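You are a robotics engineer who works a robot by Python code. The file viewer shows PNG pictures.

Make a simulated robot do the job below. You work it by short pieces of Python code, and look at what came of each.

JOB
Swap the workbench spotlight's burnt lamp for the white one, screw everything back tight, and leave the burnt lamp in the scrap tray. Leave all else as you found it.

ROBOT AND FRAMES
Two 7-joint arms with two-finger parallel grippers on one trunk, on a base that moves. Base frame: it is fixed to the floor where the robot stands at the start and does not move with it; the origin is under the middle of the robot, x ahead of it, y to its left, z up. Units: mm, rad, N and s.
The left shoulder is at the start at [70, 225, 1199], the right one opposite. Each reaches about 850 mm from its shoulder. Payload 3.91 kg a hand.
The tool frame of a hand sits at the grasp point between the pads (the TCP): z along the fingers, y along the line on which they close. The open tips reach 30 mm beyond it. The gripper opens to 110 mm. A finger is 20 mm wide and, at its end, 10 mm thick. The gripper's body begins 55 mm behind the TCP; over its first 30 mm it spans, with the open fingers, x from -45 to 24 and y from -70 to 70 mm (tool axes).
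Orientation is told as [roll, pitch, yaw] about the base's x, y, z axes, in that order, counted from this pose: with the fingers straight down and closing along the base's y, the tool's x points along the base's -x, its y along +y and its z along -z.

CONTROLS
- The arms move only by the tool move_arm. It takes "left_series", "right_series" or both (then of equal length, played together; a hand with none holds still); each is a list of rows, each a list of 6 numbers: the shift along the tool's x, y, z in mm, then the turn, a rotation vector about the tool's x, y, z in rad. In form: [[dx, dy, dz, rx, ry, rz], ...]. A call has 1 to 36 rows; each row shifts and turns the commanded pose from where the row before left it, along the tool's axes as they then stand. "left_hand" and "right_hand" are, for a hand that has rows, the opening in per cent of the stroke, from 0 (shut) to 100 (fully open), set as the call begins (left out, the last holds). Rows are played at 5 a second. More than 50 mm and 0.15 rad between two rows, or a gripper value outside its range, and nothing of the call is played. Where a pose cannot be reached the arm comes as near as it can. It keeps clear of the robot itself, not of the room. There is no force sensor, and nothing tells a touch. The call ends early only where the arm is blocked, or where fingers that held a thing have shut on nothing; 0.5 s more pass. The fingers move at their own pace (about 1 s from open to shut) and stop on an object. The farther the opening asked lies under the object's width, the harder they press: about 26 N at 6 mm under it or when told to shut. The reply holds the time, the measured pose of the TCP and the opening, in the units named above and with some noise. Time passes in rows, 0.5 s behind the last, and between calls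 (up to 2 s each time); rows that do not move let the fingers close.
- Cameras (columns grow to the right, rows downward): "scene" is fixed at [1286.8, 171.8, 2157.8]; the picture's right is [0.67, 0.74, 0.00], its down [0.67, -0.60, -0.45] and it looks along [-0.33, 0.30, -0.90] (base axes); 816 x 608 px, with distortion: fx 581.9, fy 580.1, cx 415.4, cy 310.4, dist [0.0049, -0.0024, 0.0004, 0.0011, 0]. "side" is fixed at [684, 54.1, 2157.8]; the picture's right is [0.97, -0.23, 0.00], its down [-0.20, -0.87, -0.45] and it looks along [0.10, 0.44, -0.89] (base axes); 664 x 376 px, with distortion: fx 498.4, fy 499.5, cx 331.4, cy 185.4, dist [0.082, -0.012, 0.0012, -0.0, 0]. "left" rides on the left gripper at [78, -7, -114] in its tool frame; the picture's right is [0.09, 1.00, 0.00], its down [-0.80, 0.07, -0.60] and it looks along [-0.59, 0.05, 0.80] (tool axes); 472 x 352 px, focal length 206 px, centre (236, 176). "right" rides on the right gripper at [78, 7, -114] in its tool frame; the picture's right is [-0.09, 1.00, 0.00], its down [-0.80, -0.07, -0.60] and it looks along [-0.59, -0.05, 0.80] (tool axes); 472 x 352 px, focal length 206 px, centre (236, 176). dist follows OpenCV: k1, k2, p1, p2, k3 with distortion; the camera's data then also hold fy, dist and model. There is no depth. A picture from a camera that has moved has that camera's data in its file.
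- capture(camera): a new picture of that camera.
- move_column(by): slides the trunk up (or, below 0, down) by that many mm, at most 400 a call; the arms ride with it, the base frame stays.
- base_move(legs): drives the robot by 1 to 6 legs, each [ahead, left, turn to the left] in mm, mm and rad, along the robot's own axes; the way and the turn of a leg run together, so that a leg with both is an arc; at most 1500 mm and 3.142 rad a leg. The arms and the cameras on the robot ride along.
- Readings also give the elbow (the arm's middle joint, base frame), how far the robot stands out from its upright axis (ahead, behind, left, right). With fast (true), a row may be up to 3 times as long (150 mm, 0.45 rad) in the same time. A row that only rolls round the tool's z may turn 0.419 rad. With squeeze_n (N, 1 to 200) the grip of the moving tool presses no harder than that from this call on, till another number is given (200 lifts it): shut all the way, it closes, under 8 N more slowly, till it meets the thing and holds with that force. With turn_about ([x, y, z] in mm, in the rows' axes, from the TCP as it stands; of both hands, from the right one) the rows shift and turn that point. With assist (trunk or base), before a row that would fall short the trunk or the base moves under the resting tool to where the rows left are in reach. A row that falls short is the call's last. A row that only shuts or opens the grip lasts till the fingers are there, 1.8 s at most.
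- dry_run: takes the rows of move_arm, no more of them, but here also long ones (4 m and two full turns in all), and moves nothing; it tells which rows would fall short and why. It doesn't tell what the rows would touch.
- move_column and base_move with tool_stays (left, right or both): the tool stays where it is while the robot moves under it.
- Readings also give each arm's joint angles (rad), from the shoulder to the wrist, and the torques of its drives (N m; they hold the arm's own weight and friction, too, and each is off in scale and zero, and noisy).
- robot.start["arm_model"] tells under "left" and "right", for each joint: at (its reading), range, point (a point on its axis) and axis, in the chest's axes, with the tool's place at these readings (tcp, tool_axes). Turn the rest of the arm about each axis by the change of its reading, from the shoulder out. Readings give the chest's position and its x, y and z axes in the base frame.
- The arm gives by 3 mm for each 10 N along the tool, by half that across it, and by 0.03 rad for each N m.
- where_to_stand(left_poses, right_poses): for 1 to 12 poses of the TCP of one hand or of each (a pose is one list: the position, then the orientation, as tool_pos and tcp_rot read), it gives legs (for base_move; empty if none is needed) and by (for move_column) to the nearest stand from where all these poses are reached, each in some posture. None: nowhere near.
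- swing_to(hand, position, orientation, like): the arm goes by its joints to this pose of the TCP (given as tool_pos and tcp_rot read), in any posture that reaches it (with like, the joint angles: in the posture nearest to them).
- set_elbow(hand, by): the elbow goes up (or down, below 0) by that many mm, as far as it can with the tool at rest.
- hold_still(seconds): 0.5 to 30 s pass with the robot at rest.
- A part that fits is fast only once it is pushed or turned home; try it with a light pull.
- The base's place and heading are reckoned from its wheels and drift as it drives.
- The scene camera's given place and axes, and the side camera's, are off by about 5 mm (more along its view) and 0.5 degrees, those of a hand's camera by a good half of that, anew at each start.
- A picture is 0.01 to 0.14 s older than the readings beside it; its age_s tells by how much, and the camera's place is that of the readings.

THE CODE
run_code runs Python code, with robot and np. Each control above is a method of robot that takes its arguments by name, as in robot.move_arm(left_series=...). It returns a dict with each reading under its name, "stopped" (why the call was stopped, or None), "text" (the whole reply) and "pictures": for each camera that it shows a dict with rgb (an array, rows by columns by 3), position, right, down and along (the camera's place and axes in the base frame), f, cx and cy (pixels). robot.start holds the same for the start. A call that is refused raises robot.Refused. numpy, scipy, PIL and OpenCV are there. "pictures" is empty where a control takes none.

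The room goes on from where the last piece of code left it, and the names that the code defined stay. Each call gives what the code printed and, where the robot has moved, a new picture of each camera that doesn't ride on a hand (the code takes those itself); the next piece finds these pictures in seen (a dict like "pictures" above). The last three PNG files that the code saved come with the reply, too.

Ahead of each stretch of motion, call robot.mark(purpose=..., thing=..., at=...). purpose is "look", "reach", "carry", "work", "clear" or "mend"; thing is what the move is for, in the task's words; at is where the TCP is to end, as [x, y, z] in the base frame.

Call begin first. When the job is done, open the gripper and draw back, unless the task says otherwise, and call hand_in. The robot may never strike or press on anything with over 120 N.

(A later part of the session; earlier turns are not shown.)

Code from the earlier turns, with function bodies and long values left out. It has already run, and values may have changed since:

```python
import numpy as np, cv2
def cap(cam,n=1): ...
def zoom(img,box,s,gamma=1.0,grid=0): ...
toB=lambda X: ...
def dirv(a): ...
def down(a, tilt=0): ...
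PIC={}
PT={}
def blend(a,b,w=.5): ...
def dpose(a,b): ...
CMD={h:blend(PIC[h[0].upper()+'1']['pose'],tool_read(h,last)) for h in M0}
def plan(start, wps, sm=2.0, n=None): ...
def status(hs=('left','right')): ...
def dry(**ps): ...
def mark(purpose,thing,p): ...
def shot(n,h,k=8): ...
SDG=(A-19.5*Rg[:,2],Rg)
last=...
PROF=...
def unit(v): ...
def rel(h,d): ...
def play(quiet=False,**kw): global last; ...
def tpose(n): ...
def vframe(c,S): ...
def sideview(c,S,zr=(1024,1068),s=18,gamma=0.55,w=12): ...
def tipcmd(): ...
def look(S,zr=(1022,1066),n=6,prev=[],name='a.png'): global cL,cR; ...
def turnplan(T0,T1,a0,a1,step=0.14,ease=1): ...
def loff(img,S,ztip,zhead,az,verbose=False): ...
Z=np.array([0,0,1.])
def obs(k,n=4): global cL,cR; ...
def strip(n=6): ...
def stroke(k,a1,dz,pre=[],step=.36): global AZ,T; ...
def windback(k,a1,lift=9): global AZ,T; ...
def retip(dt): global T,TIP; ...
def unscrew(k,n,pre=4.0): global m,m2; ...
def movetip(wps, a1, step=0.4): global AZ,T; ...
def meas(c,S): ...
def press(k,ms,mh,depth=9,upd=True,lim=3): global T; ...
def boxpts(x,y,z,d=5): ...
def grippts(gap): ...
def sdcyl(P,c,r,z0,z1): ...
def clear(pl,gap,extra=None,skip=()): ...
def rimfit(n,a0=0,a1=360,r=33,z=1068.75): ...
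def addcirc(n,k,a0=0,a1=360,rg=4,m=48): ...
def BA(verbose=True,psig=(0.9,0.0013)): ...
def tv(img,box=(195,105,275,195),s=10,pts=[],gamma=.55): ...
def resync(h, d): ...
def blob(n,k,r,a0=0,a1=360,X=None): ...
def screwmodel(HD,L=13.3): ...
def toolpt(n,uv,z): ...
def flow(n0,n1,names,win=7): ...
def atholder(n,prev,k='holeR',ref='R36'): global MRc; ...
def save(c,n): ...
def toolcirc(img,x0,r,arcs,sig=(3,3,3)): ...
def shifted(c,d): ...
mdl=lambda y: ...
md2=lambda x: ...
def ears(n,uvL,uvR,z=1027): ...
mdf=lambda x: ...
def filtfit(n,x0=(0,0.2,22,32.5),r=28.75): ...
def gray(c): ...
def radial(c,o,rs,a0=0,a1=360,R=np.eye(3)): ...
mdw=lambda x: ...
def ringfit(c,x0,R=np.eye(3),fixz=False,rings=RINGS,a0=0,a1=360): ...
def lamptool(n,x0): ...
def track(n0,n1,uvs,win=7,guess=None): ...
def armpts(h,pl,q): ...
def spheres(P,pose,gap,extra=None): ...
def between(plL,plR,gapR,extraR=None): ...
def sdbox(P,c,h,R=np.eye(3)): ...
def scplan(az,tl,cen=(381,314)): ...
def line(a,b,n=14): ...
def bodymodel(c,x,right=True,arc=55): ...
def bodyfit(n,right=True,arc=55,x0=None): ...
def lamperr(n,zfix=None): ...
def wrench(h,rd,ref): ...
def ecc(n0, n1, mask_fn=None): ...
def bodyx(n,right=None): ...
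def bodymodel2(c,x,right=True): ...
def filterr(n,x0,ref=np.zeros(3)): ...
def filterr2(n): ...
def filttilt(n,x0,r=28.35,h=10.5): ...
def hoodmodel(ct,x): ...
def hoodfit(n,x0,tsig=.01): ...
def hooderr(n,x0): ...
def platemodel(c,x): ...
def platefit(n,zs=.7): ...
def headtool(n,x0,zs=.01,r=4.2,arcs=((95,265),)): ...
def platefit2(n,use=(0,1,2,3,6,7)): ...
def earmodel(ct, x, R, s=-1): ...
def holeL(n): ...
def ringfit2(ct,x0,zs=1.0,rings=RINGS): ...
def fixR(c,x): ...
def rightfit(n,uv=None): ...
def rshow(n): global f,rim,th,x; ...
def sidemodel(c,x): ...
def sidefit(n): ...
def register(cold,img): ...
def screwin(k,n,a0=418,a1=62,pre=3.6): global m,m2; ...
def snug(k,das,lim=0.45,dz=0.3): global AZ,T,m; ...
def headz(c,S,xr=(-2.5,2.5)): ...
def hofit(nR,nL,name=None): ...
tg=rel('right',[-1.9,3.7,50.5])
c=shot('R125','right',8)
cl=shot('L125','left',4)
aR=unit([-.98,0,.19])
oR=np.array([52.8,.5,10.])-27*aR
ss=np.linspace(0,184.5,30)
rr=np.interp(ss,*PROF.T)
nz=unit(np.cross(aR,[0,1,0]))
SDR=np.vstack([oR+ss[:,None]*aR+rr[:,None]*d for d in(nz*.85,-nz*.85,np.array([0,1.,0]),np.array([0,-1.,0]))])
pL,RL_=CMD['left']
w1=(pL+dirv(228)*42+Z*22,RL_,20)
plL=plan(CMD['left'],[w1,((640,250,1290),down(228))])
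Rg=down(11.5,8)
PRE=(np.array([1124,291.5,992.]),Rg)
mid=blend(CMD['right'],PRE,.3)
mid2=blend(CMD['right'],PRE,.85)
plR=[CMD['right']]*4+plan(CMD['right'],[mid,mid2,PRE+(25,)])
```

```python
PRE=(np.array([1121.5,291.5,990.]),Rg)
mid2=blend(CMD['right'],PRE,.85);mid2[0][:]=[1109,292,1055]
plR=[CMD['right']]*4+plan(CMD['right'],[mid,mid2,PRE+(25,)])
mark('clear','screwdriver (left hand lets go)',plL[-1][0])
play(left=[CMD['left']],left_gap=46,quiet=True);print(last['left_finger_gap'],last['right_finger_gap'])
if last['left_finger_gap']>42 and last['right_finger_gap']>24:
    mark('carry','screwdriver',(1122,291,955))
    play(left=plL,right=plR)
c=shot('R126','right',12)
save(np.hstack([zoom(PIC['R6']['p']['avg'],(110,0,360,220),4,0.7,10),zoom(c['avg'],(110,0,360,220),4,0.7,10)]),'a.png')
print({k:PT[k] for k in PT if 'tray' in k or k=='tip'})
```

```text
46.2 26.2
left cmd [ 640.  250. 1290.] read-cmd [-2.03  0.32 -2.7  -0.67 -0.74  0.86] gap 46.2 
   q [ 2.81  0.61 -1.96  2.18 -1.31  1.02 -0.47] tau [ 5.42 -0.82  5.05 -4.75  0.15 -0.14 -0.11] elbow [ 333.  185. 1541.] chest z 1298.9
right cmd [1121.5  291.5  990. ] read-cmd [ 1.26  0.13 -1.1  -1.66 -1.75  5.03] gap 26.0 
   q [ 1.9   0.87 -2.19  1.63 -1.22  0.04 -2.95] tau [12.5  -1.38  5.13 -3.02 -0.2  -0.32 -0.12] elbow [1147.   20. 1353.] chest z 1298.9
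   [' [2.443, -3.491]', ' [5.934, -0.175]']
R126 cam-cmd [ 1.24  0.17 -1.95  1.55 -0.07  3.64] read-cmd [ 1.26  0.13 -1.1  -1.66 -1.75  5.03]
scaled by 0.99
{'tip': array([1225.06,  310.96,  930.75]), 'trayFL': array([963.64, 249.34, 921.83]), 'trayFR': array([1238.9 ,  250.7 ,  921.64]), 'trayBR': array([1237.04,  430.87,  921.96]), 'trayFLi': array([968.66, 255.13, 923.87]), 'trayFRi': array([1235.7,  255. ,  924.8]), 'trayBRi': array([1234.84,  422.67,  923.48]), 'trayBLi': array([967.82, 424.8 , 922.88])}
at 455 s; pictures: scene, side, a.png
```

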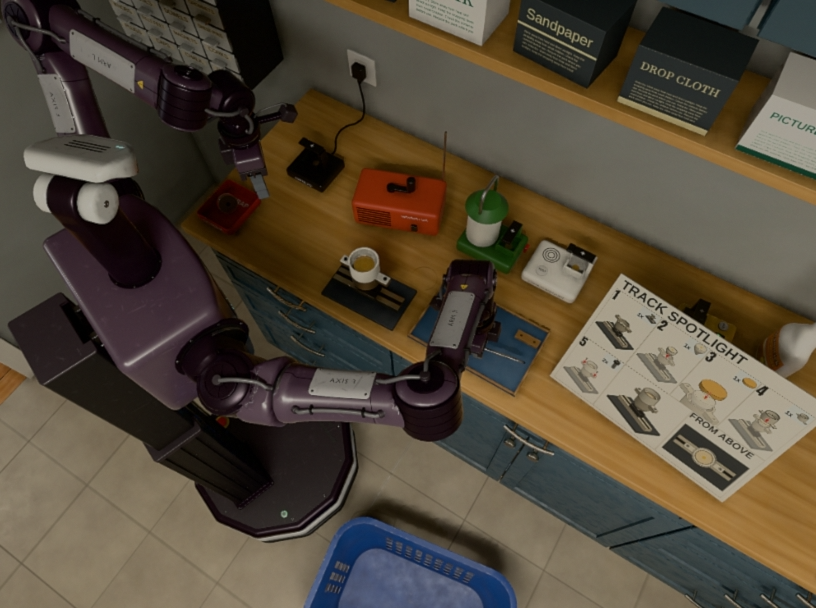

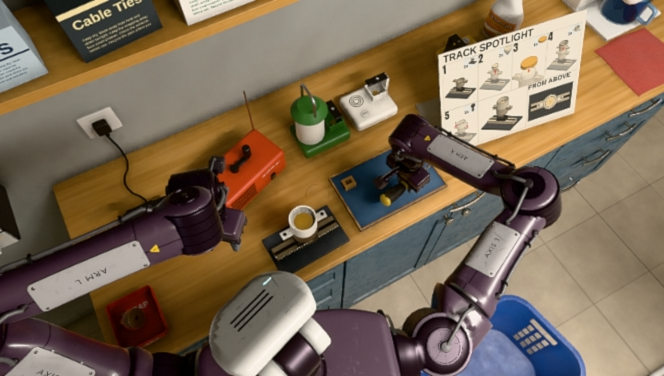

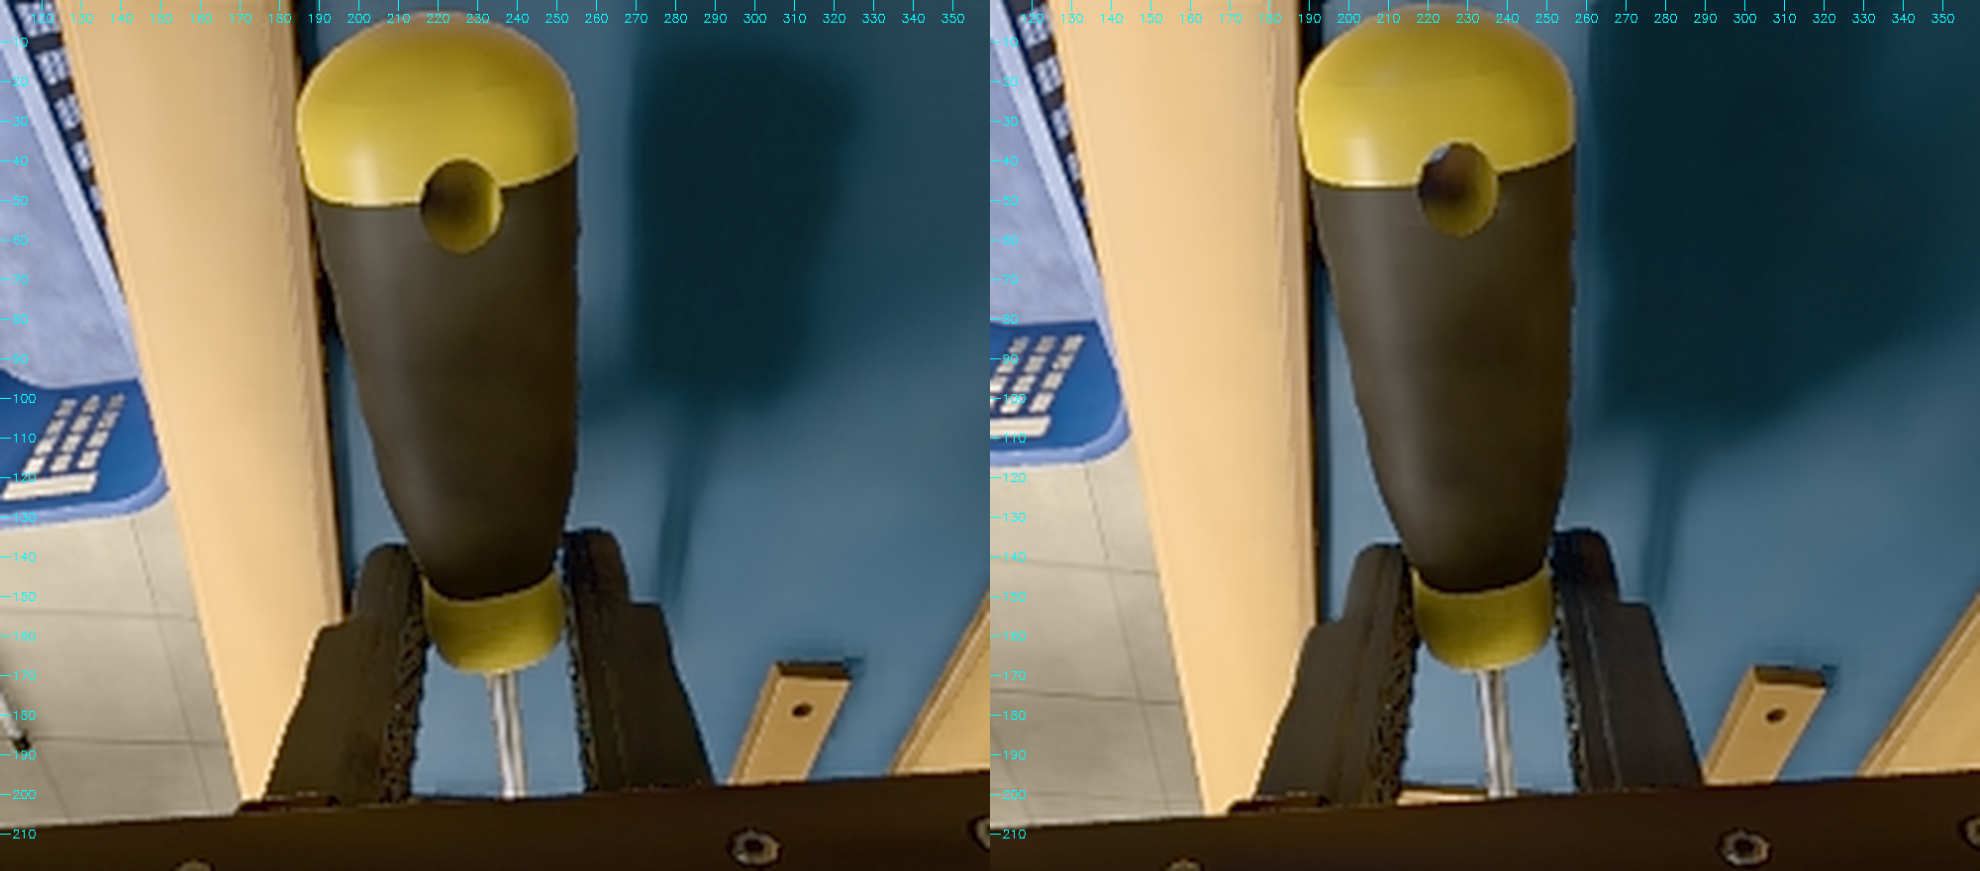

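```python
REF0=last
tg=(np.array([1121.8,291.5,956.6]),Rg)
mark('carry','screwdriver',tg[0])
play(right=plan(CMD['right'],[(tg[0]+Z*6,Rg,14),tg+(4,)],sm=1.5))
print(wrench('right',last,REF0))
c=shot('R127','right',12)
save(np.hstack([zoom(PIC['R5']['p']['avg'],(110,0,360,220),4,0.6,10),zoom(c['avg'],(110,0,360,220),4,0.6,10)]),'a.png')
```

```text
right cmd [1121.8  291.5  956.6] read-cmd [ 1.09  0.2   1.8   0.28 -1.35  5.31] gap 26.0 
   q [ 1.83  0.85 -2.2   1.6  -1.15  0.02 -2.95] tau [12.51 -0.78  4.77 -2.36 -0.09 -0.49 -0.09] elbow [1148.   27. 1342.] chest z 1298.9
   [' [6.109, -0.175]']
[ 0.32  1.14  0.97 -0.44  0.17 -0.03]
R127 cam-cmd [-0.09 -0.2   1.64  2.12  0.08  4.85] read-cmd [ 1.09  0.2   1.8   0.28 -1.35  5.31]
scaled by 0.99
at 457 s; pictures: scene, side, a.png
```

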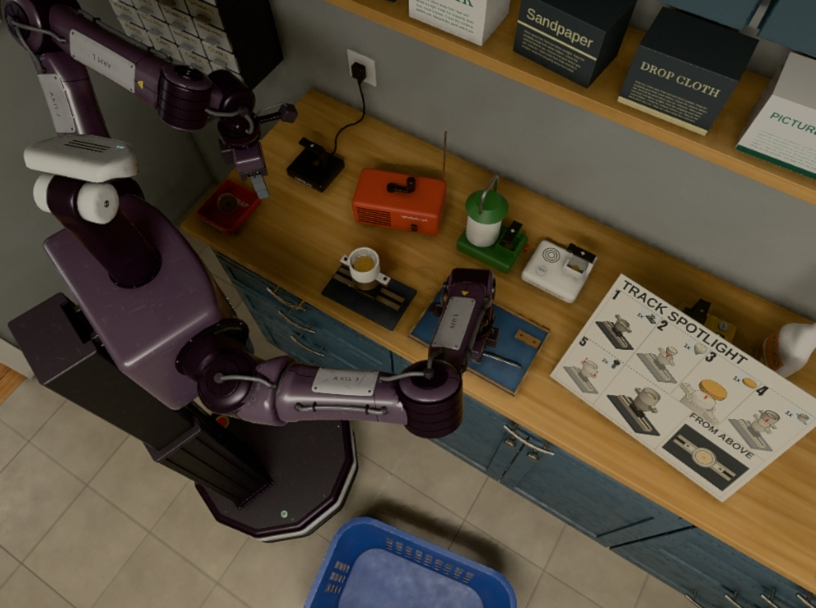

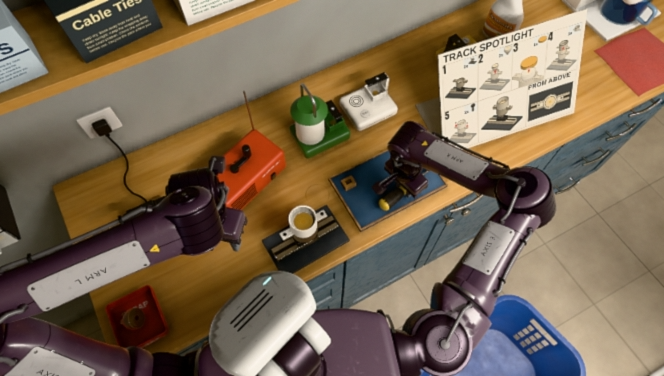

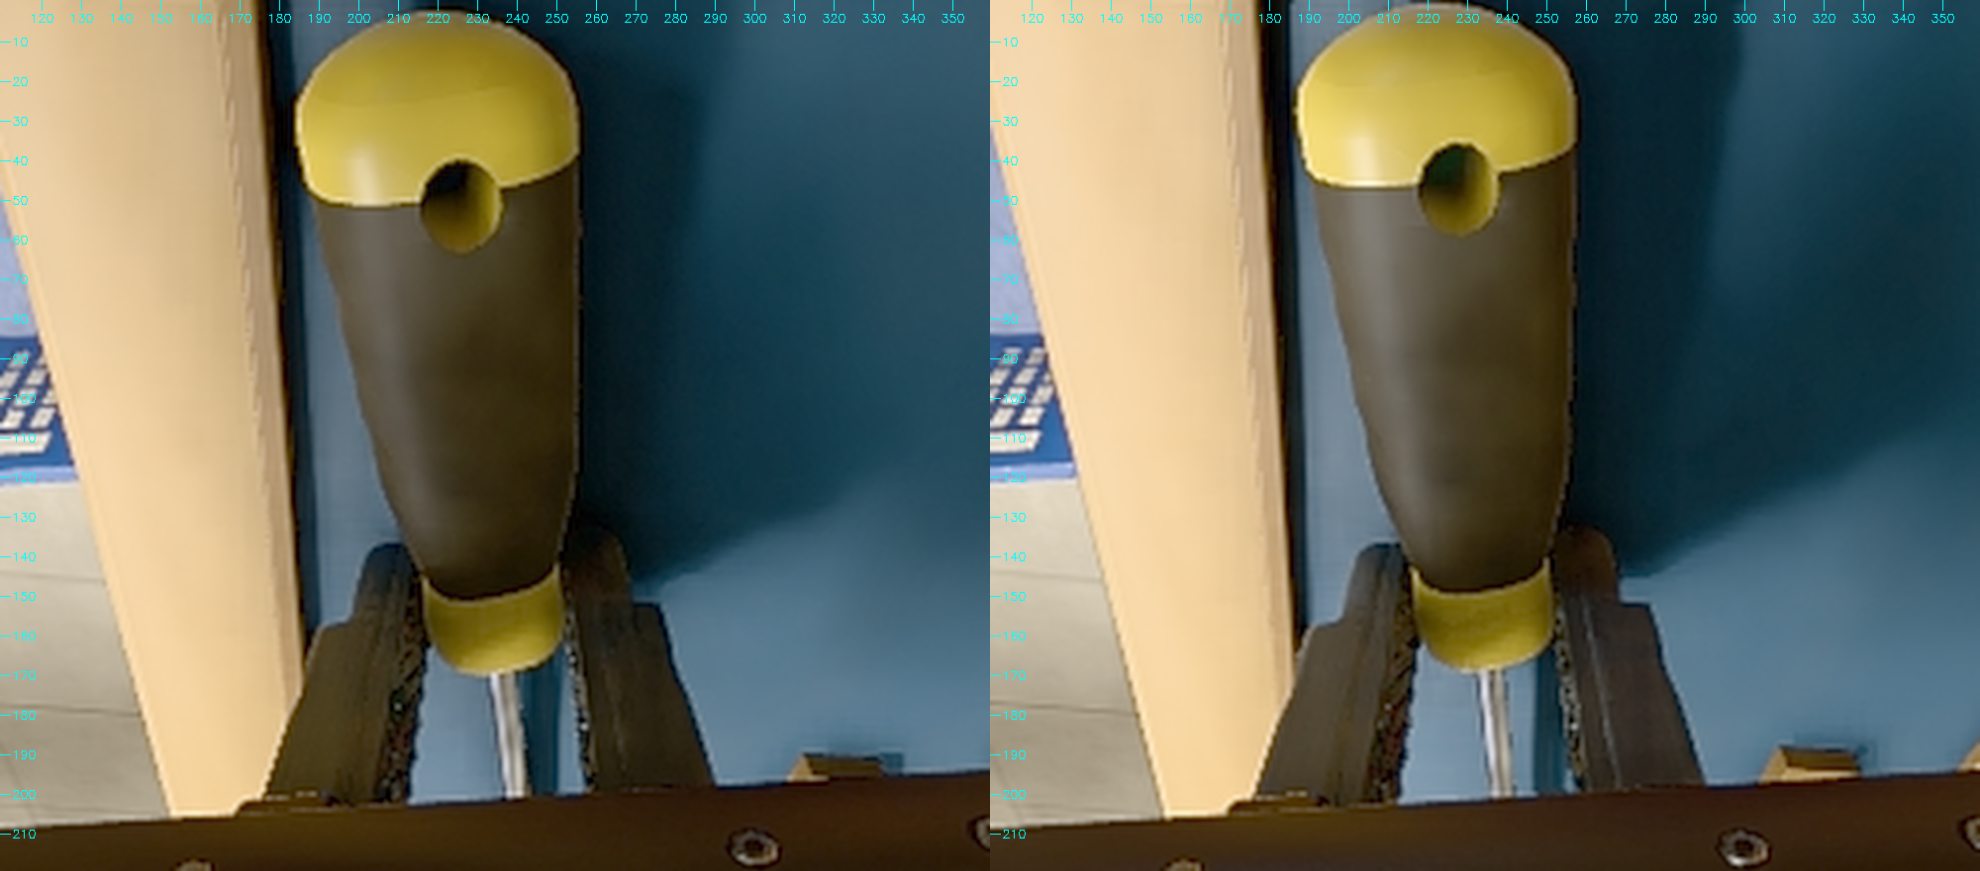

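```python
tg=(CMD['right'][0]-Z*2.8,Rg)
play(right=[tg]);print(wrench('right',last,REF0))
up=(tg[0]-Rg[:,2]*45,Rg,20);end=(np.array([1120,205,1160.]),down(15,5))
plR=plan(tg,[up,end]);clear(plR[2:],42,skip=('lamp',));d=dry(right=plR)
mark('clear','screwdriver',end[0])
play(right=[tg],right_gap=42,quiet=True);print(last['right_finger_gap'])
c=shot('R128','right',6)
if last['right_finger_gap']>38 and 'every row' in d['text']: play(right=plR)
c2=shot('R129','right',12);c3=shot('L129','left',12)
save(np.hstack([zoom(c['avg'],(110,0,360,220),3,0.6),zoom(c2['avg'],(60,0,440,220),3,0.6)]),'a.png')
```

```text
right cmd [1121.8  291.5  953.8] read-cmd [ 1.88  0.06  1.1   0.28 -1.35  5.31] gap 26.0 
   q [ 1.82  0.85 -2.2   1.59 -1.15  0.01 -2.96] tau [12.2  -0.32  4.74 -2.12 -0.06 -0.47 -0.11] elbow [1146.   29. 1336.] chest z 1298.9
   [' [6.109, -0.175]']
[ 0.36  1.74  1.23 -0.6   0.13 -0.07]
clear {}
dry 9 right hand would fall short: row 9 (row 9: joint 3, 7 at its end (1 is at the shoulder); short by 8.0 mm and 0.0 rad; another posture of the arm reaches the last pose; with assist the robot looks for a place from which the rows are in reach)
41.9
R128 cam-cmd [ 0.07 -0.16  0.75  0.59  0.84  3.07] read-cmd [ 1.8  -0.22  2.   -2.07  0.21  5.03]
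R129 cam-cmd [ 0.07 -0.16  0.75  0.59  0.84  3.07] read-cmd [ 1.8  -0.22  2.   -2.07  0.21  5.03]
L129 cam-cmd [-2.33  1.6  -1.35  1.64 -1.01  0.16] read-cmd [-2.1   0.44 -2.8  -0.67 -0.74  0.86]
at 458 s; pictures: scene, side, a.png
```

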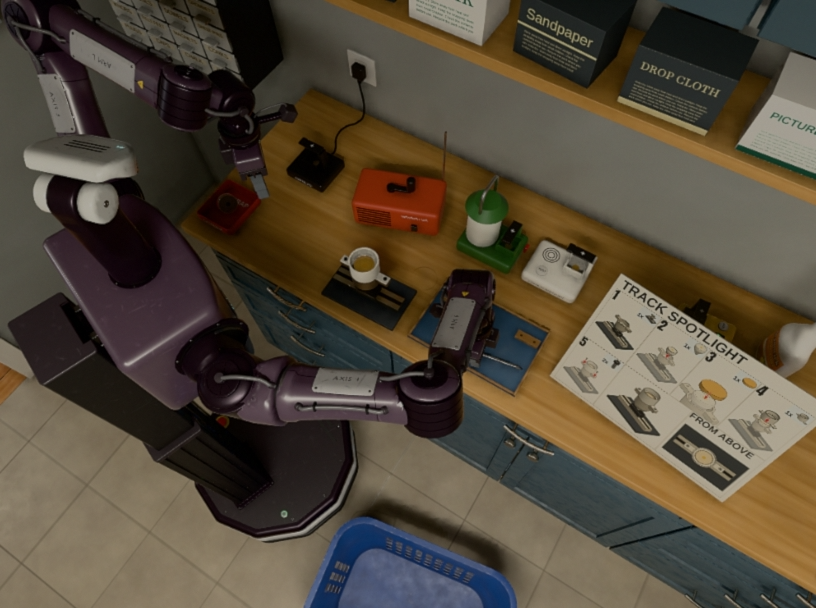

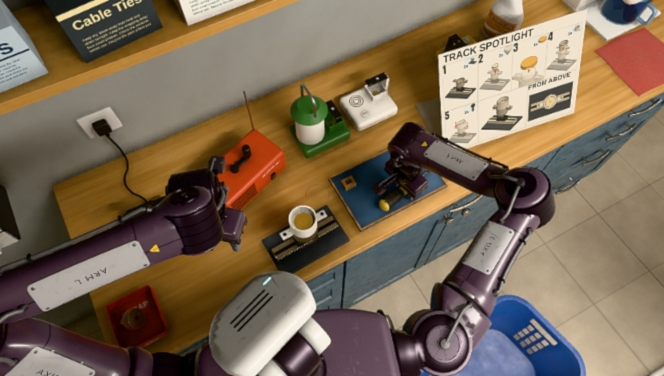

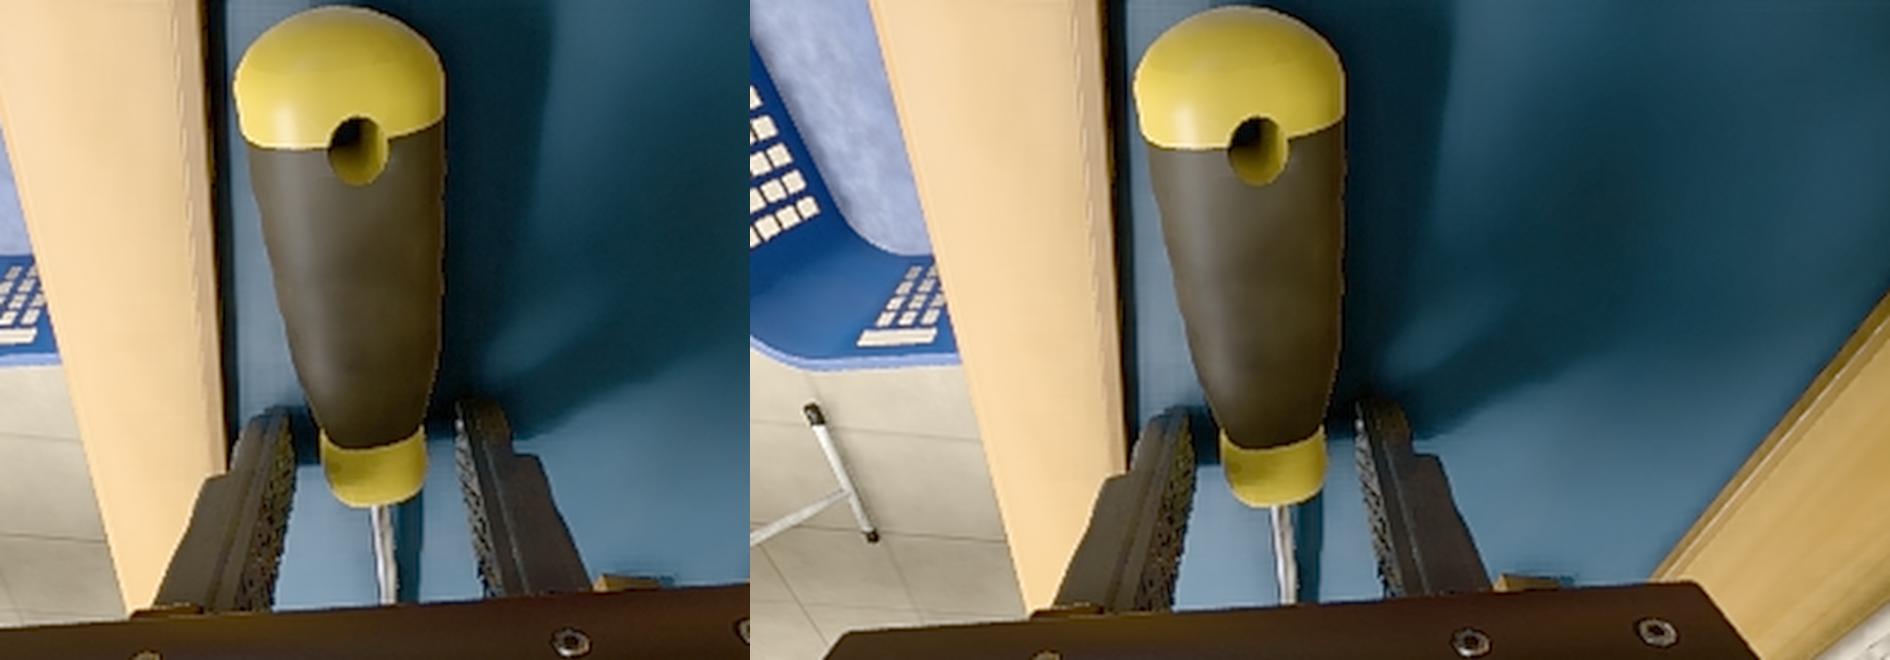

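```python
for end in [(np.array([1110,225,1140.]),down(45,3)),(np.array([1100,260,1130.]),down(45,0))]:
    plR=plan(CMD['right'],[up,end]);clear(plR[2:],42,skip=('lamp',));d=dry(right=plR)
    if 'every row' in d['text']:
        mark('clear','screwdriver',end[0]);play(right=plR);break
S=cap('scene',8);D=cap('side',8);c2=shot('R130','right',12);c3=shot('L130','left',12)
save(np.vstack([zoom(PIC['S0']['p']['avg'],(170,40,816,440),2.2,0.7),zoom(S['avg'],(170,40,816,440),2.2,0.7)]),'a.png')
save(np.vstack([zoom(PIC['D0']['p']['avg'],(40,0,664,376),2.3,0.8),zoom(D['avg'],(40,0,664,376),2.3,0.8)]),'b.png')
save(np.hstack([zoom(c3['avg'],(0,0,472,220),2.1,0.7),zoom(c2['avg'],(0,0,472,220),2.1,0.7)]),'c.png')
```

```text
clear {}
dry 9 right hand would fall short: row 5, 6, 7, 8, 9 (row 5: joint 3, 7 at its end (1 is at the shoulder); short by 4.0 mm and 0.017 rad; another posture of the arm reaches the last pose; with assist the robot looks for a place from which the rows are in reach)
clear {}
dry 9 right hand would fall short: row 6, 7, 8, 9 (row 6: joint 3, 7 at its end (1 is at the shoulder); short by 29.0 mm and 0.122 rad; another posture of the arm reaches the last pose; with assist the robot looks for a place from which the rows are in reach)
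R130 cam-cmd [ 0.07 -0.16  0.75  0.59  0.84  3.07] read-cmd [ 1.8  -0.22  2.   -2.07  0.21  5.03]
L130 cam-cmd [-2.33  1.6  -1.35  1.64 -1.01  0.16] read-cmd [-2.1   0.44 -2.8  -0.67 -0.74  0.86]
scaled by 0.9989909182643795
at 458 s; pictures: scene, side, a.png, b.png, c.png
```

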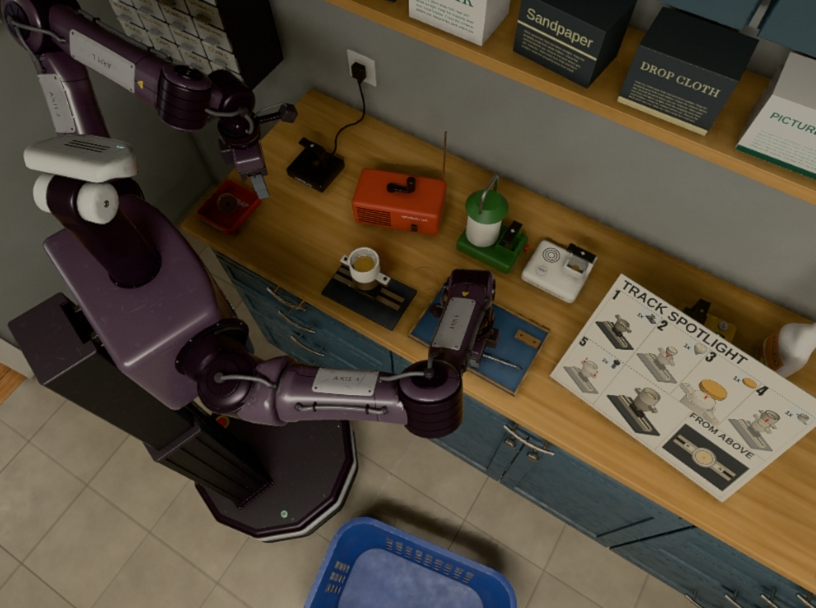

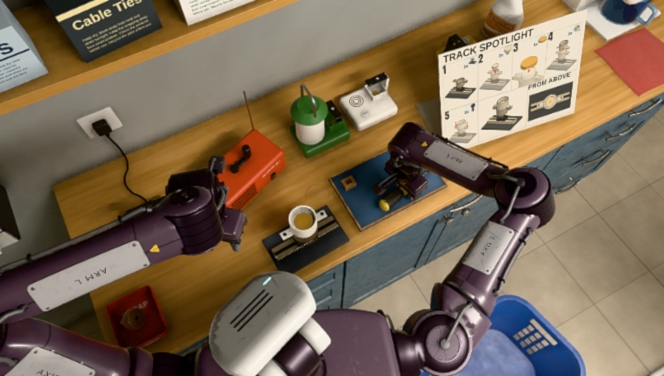

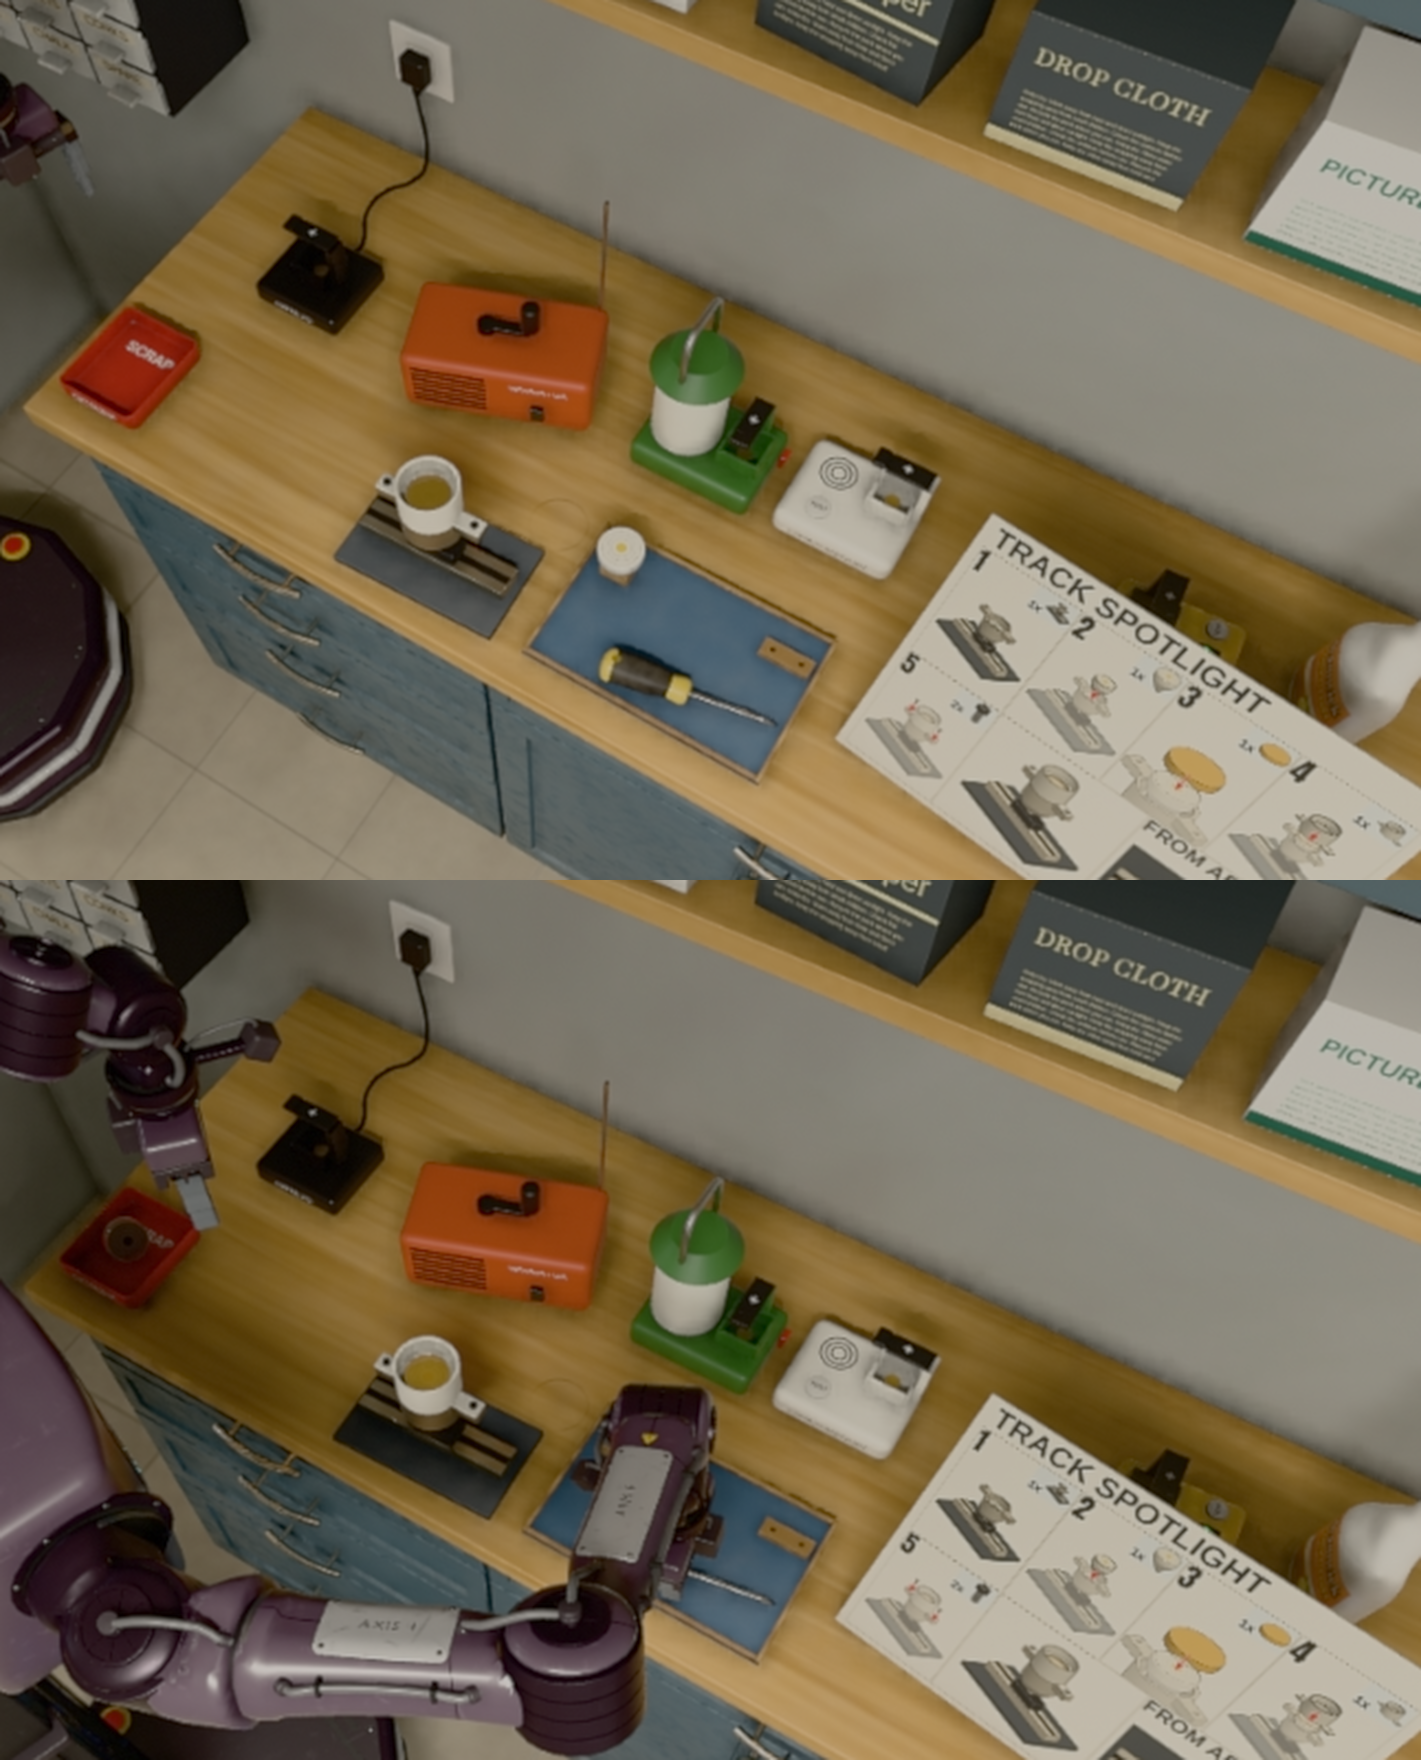

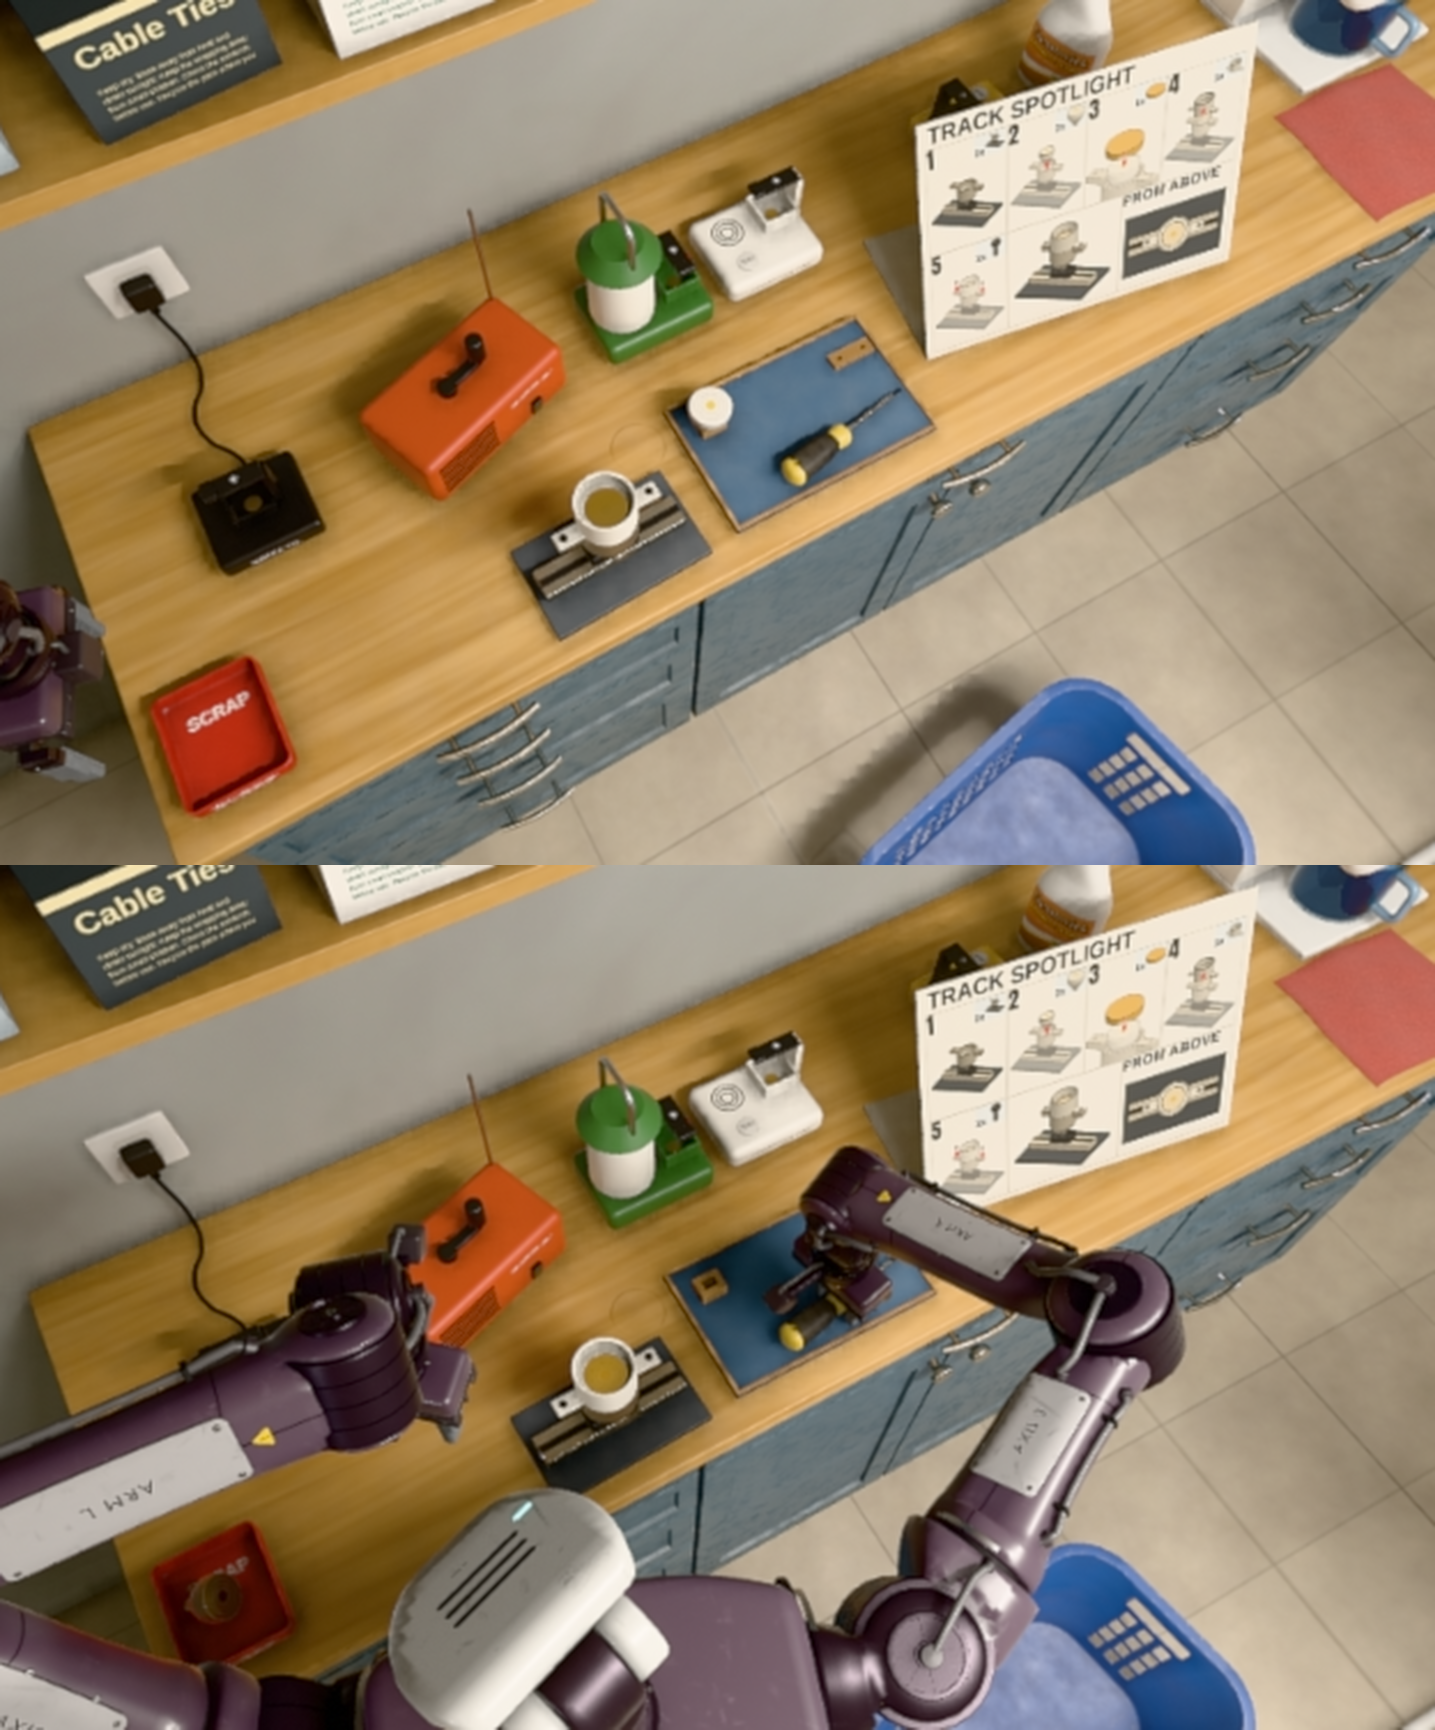

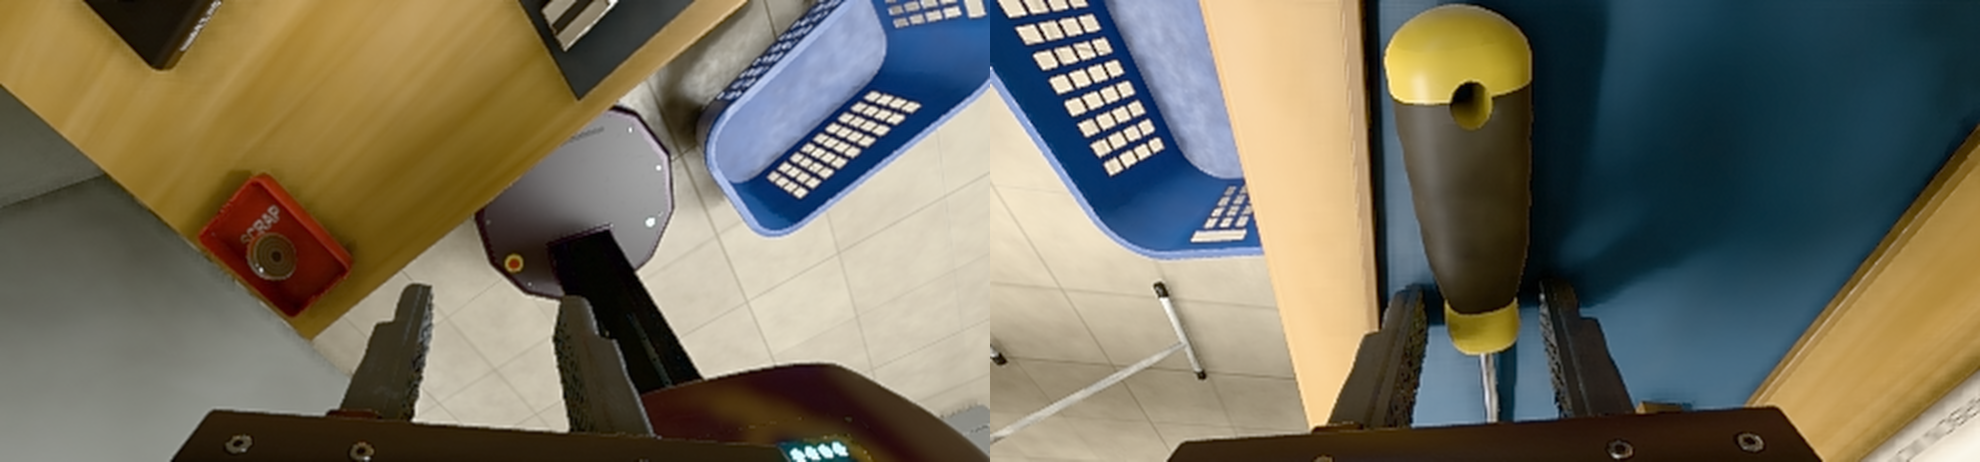

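```python
for end in [(np.array([1110,225,1140.]),down(-5,-15)),(np.array([1090,260,1130.]),down(-15,-25))]:
    plR=plan(CMD['right'],[up,end]);clear(plR[2:],42,skip=('lamp',));d=dry(right=plR)
    if 'every row' in d['text']:
        mark('clear','screwdriver',end[0]);play(right=plR);break
S=cap('scene',8);D=cap('side',8);c2=shot('R131','right',12)
save(np.vstack([np.hstack([zoom(a,(310,225,560,400),4,0.7),zoom(b,(250,135,450,310),4,0.8)]) for a,b in((PIC['S0']['p']['avg'],PIC['D0']['p']['avg']),(S['avg'],D['avg']))]),'a.png')
save(zoom(c2['avg'],(0,0,472,220),3.5,0.7),'b.png')
```

```text
clear {}
dry 8 every row is in reach
right cmd [1110.  225. 1140.] read-cmd [-1.3   1.54  0.6   2.73 -2.04 -0.49] gap 41.9 
   q [ 2.38  1.1  -2.29  1.73 -1.46  0.58 -2.85] tau [ 9.15 -6.51  5.48 -3.96 -0.01  0.09 -0.1 ] elbow [1159.  -78. 1400.] chest z 1300.3
   [' [5.76, -0.175]']
R131 cam-cmd [-1.98  0.32  0.88  2.89 -0.82 -3.73] read-cmd [-1.3   1.54  0.6   2.73 -2.04 -0.49]
at 460 s; pictures: scene, side, a.png, b.png
```

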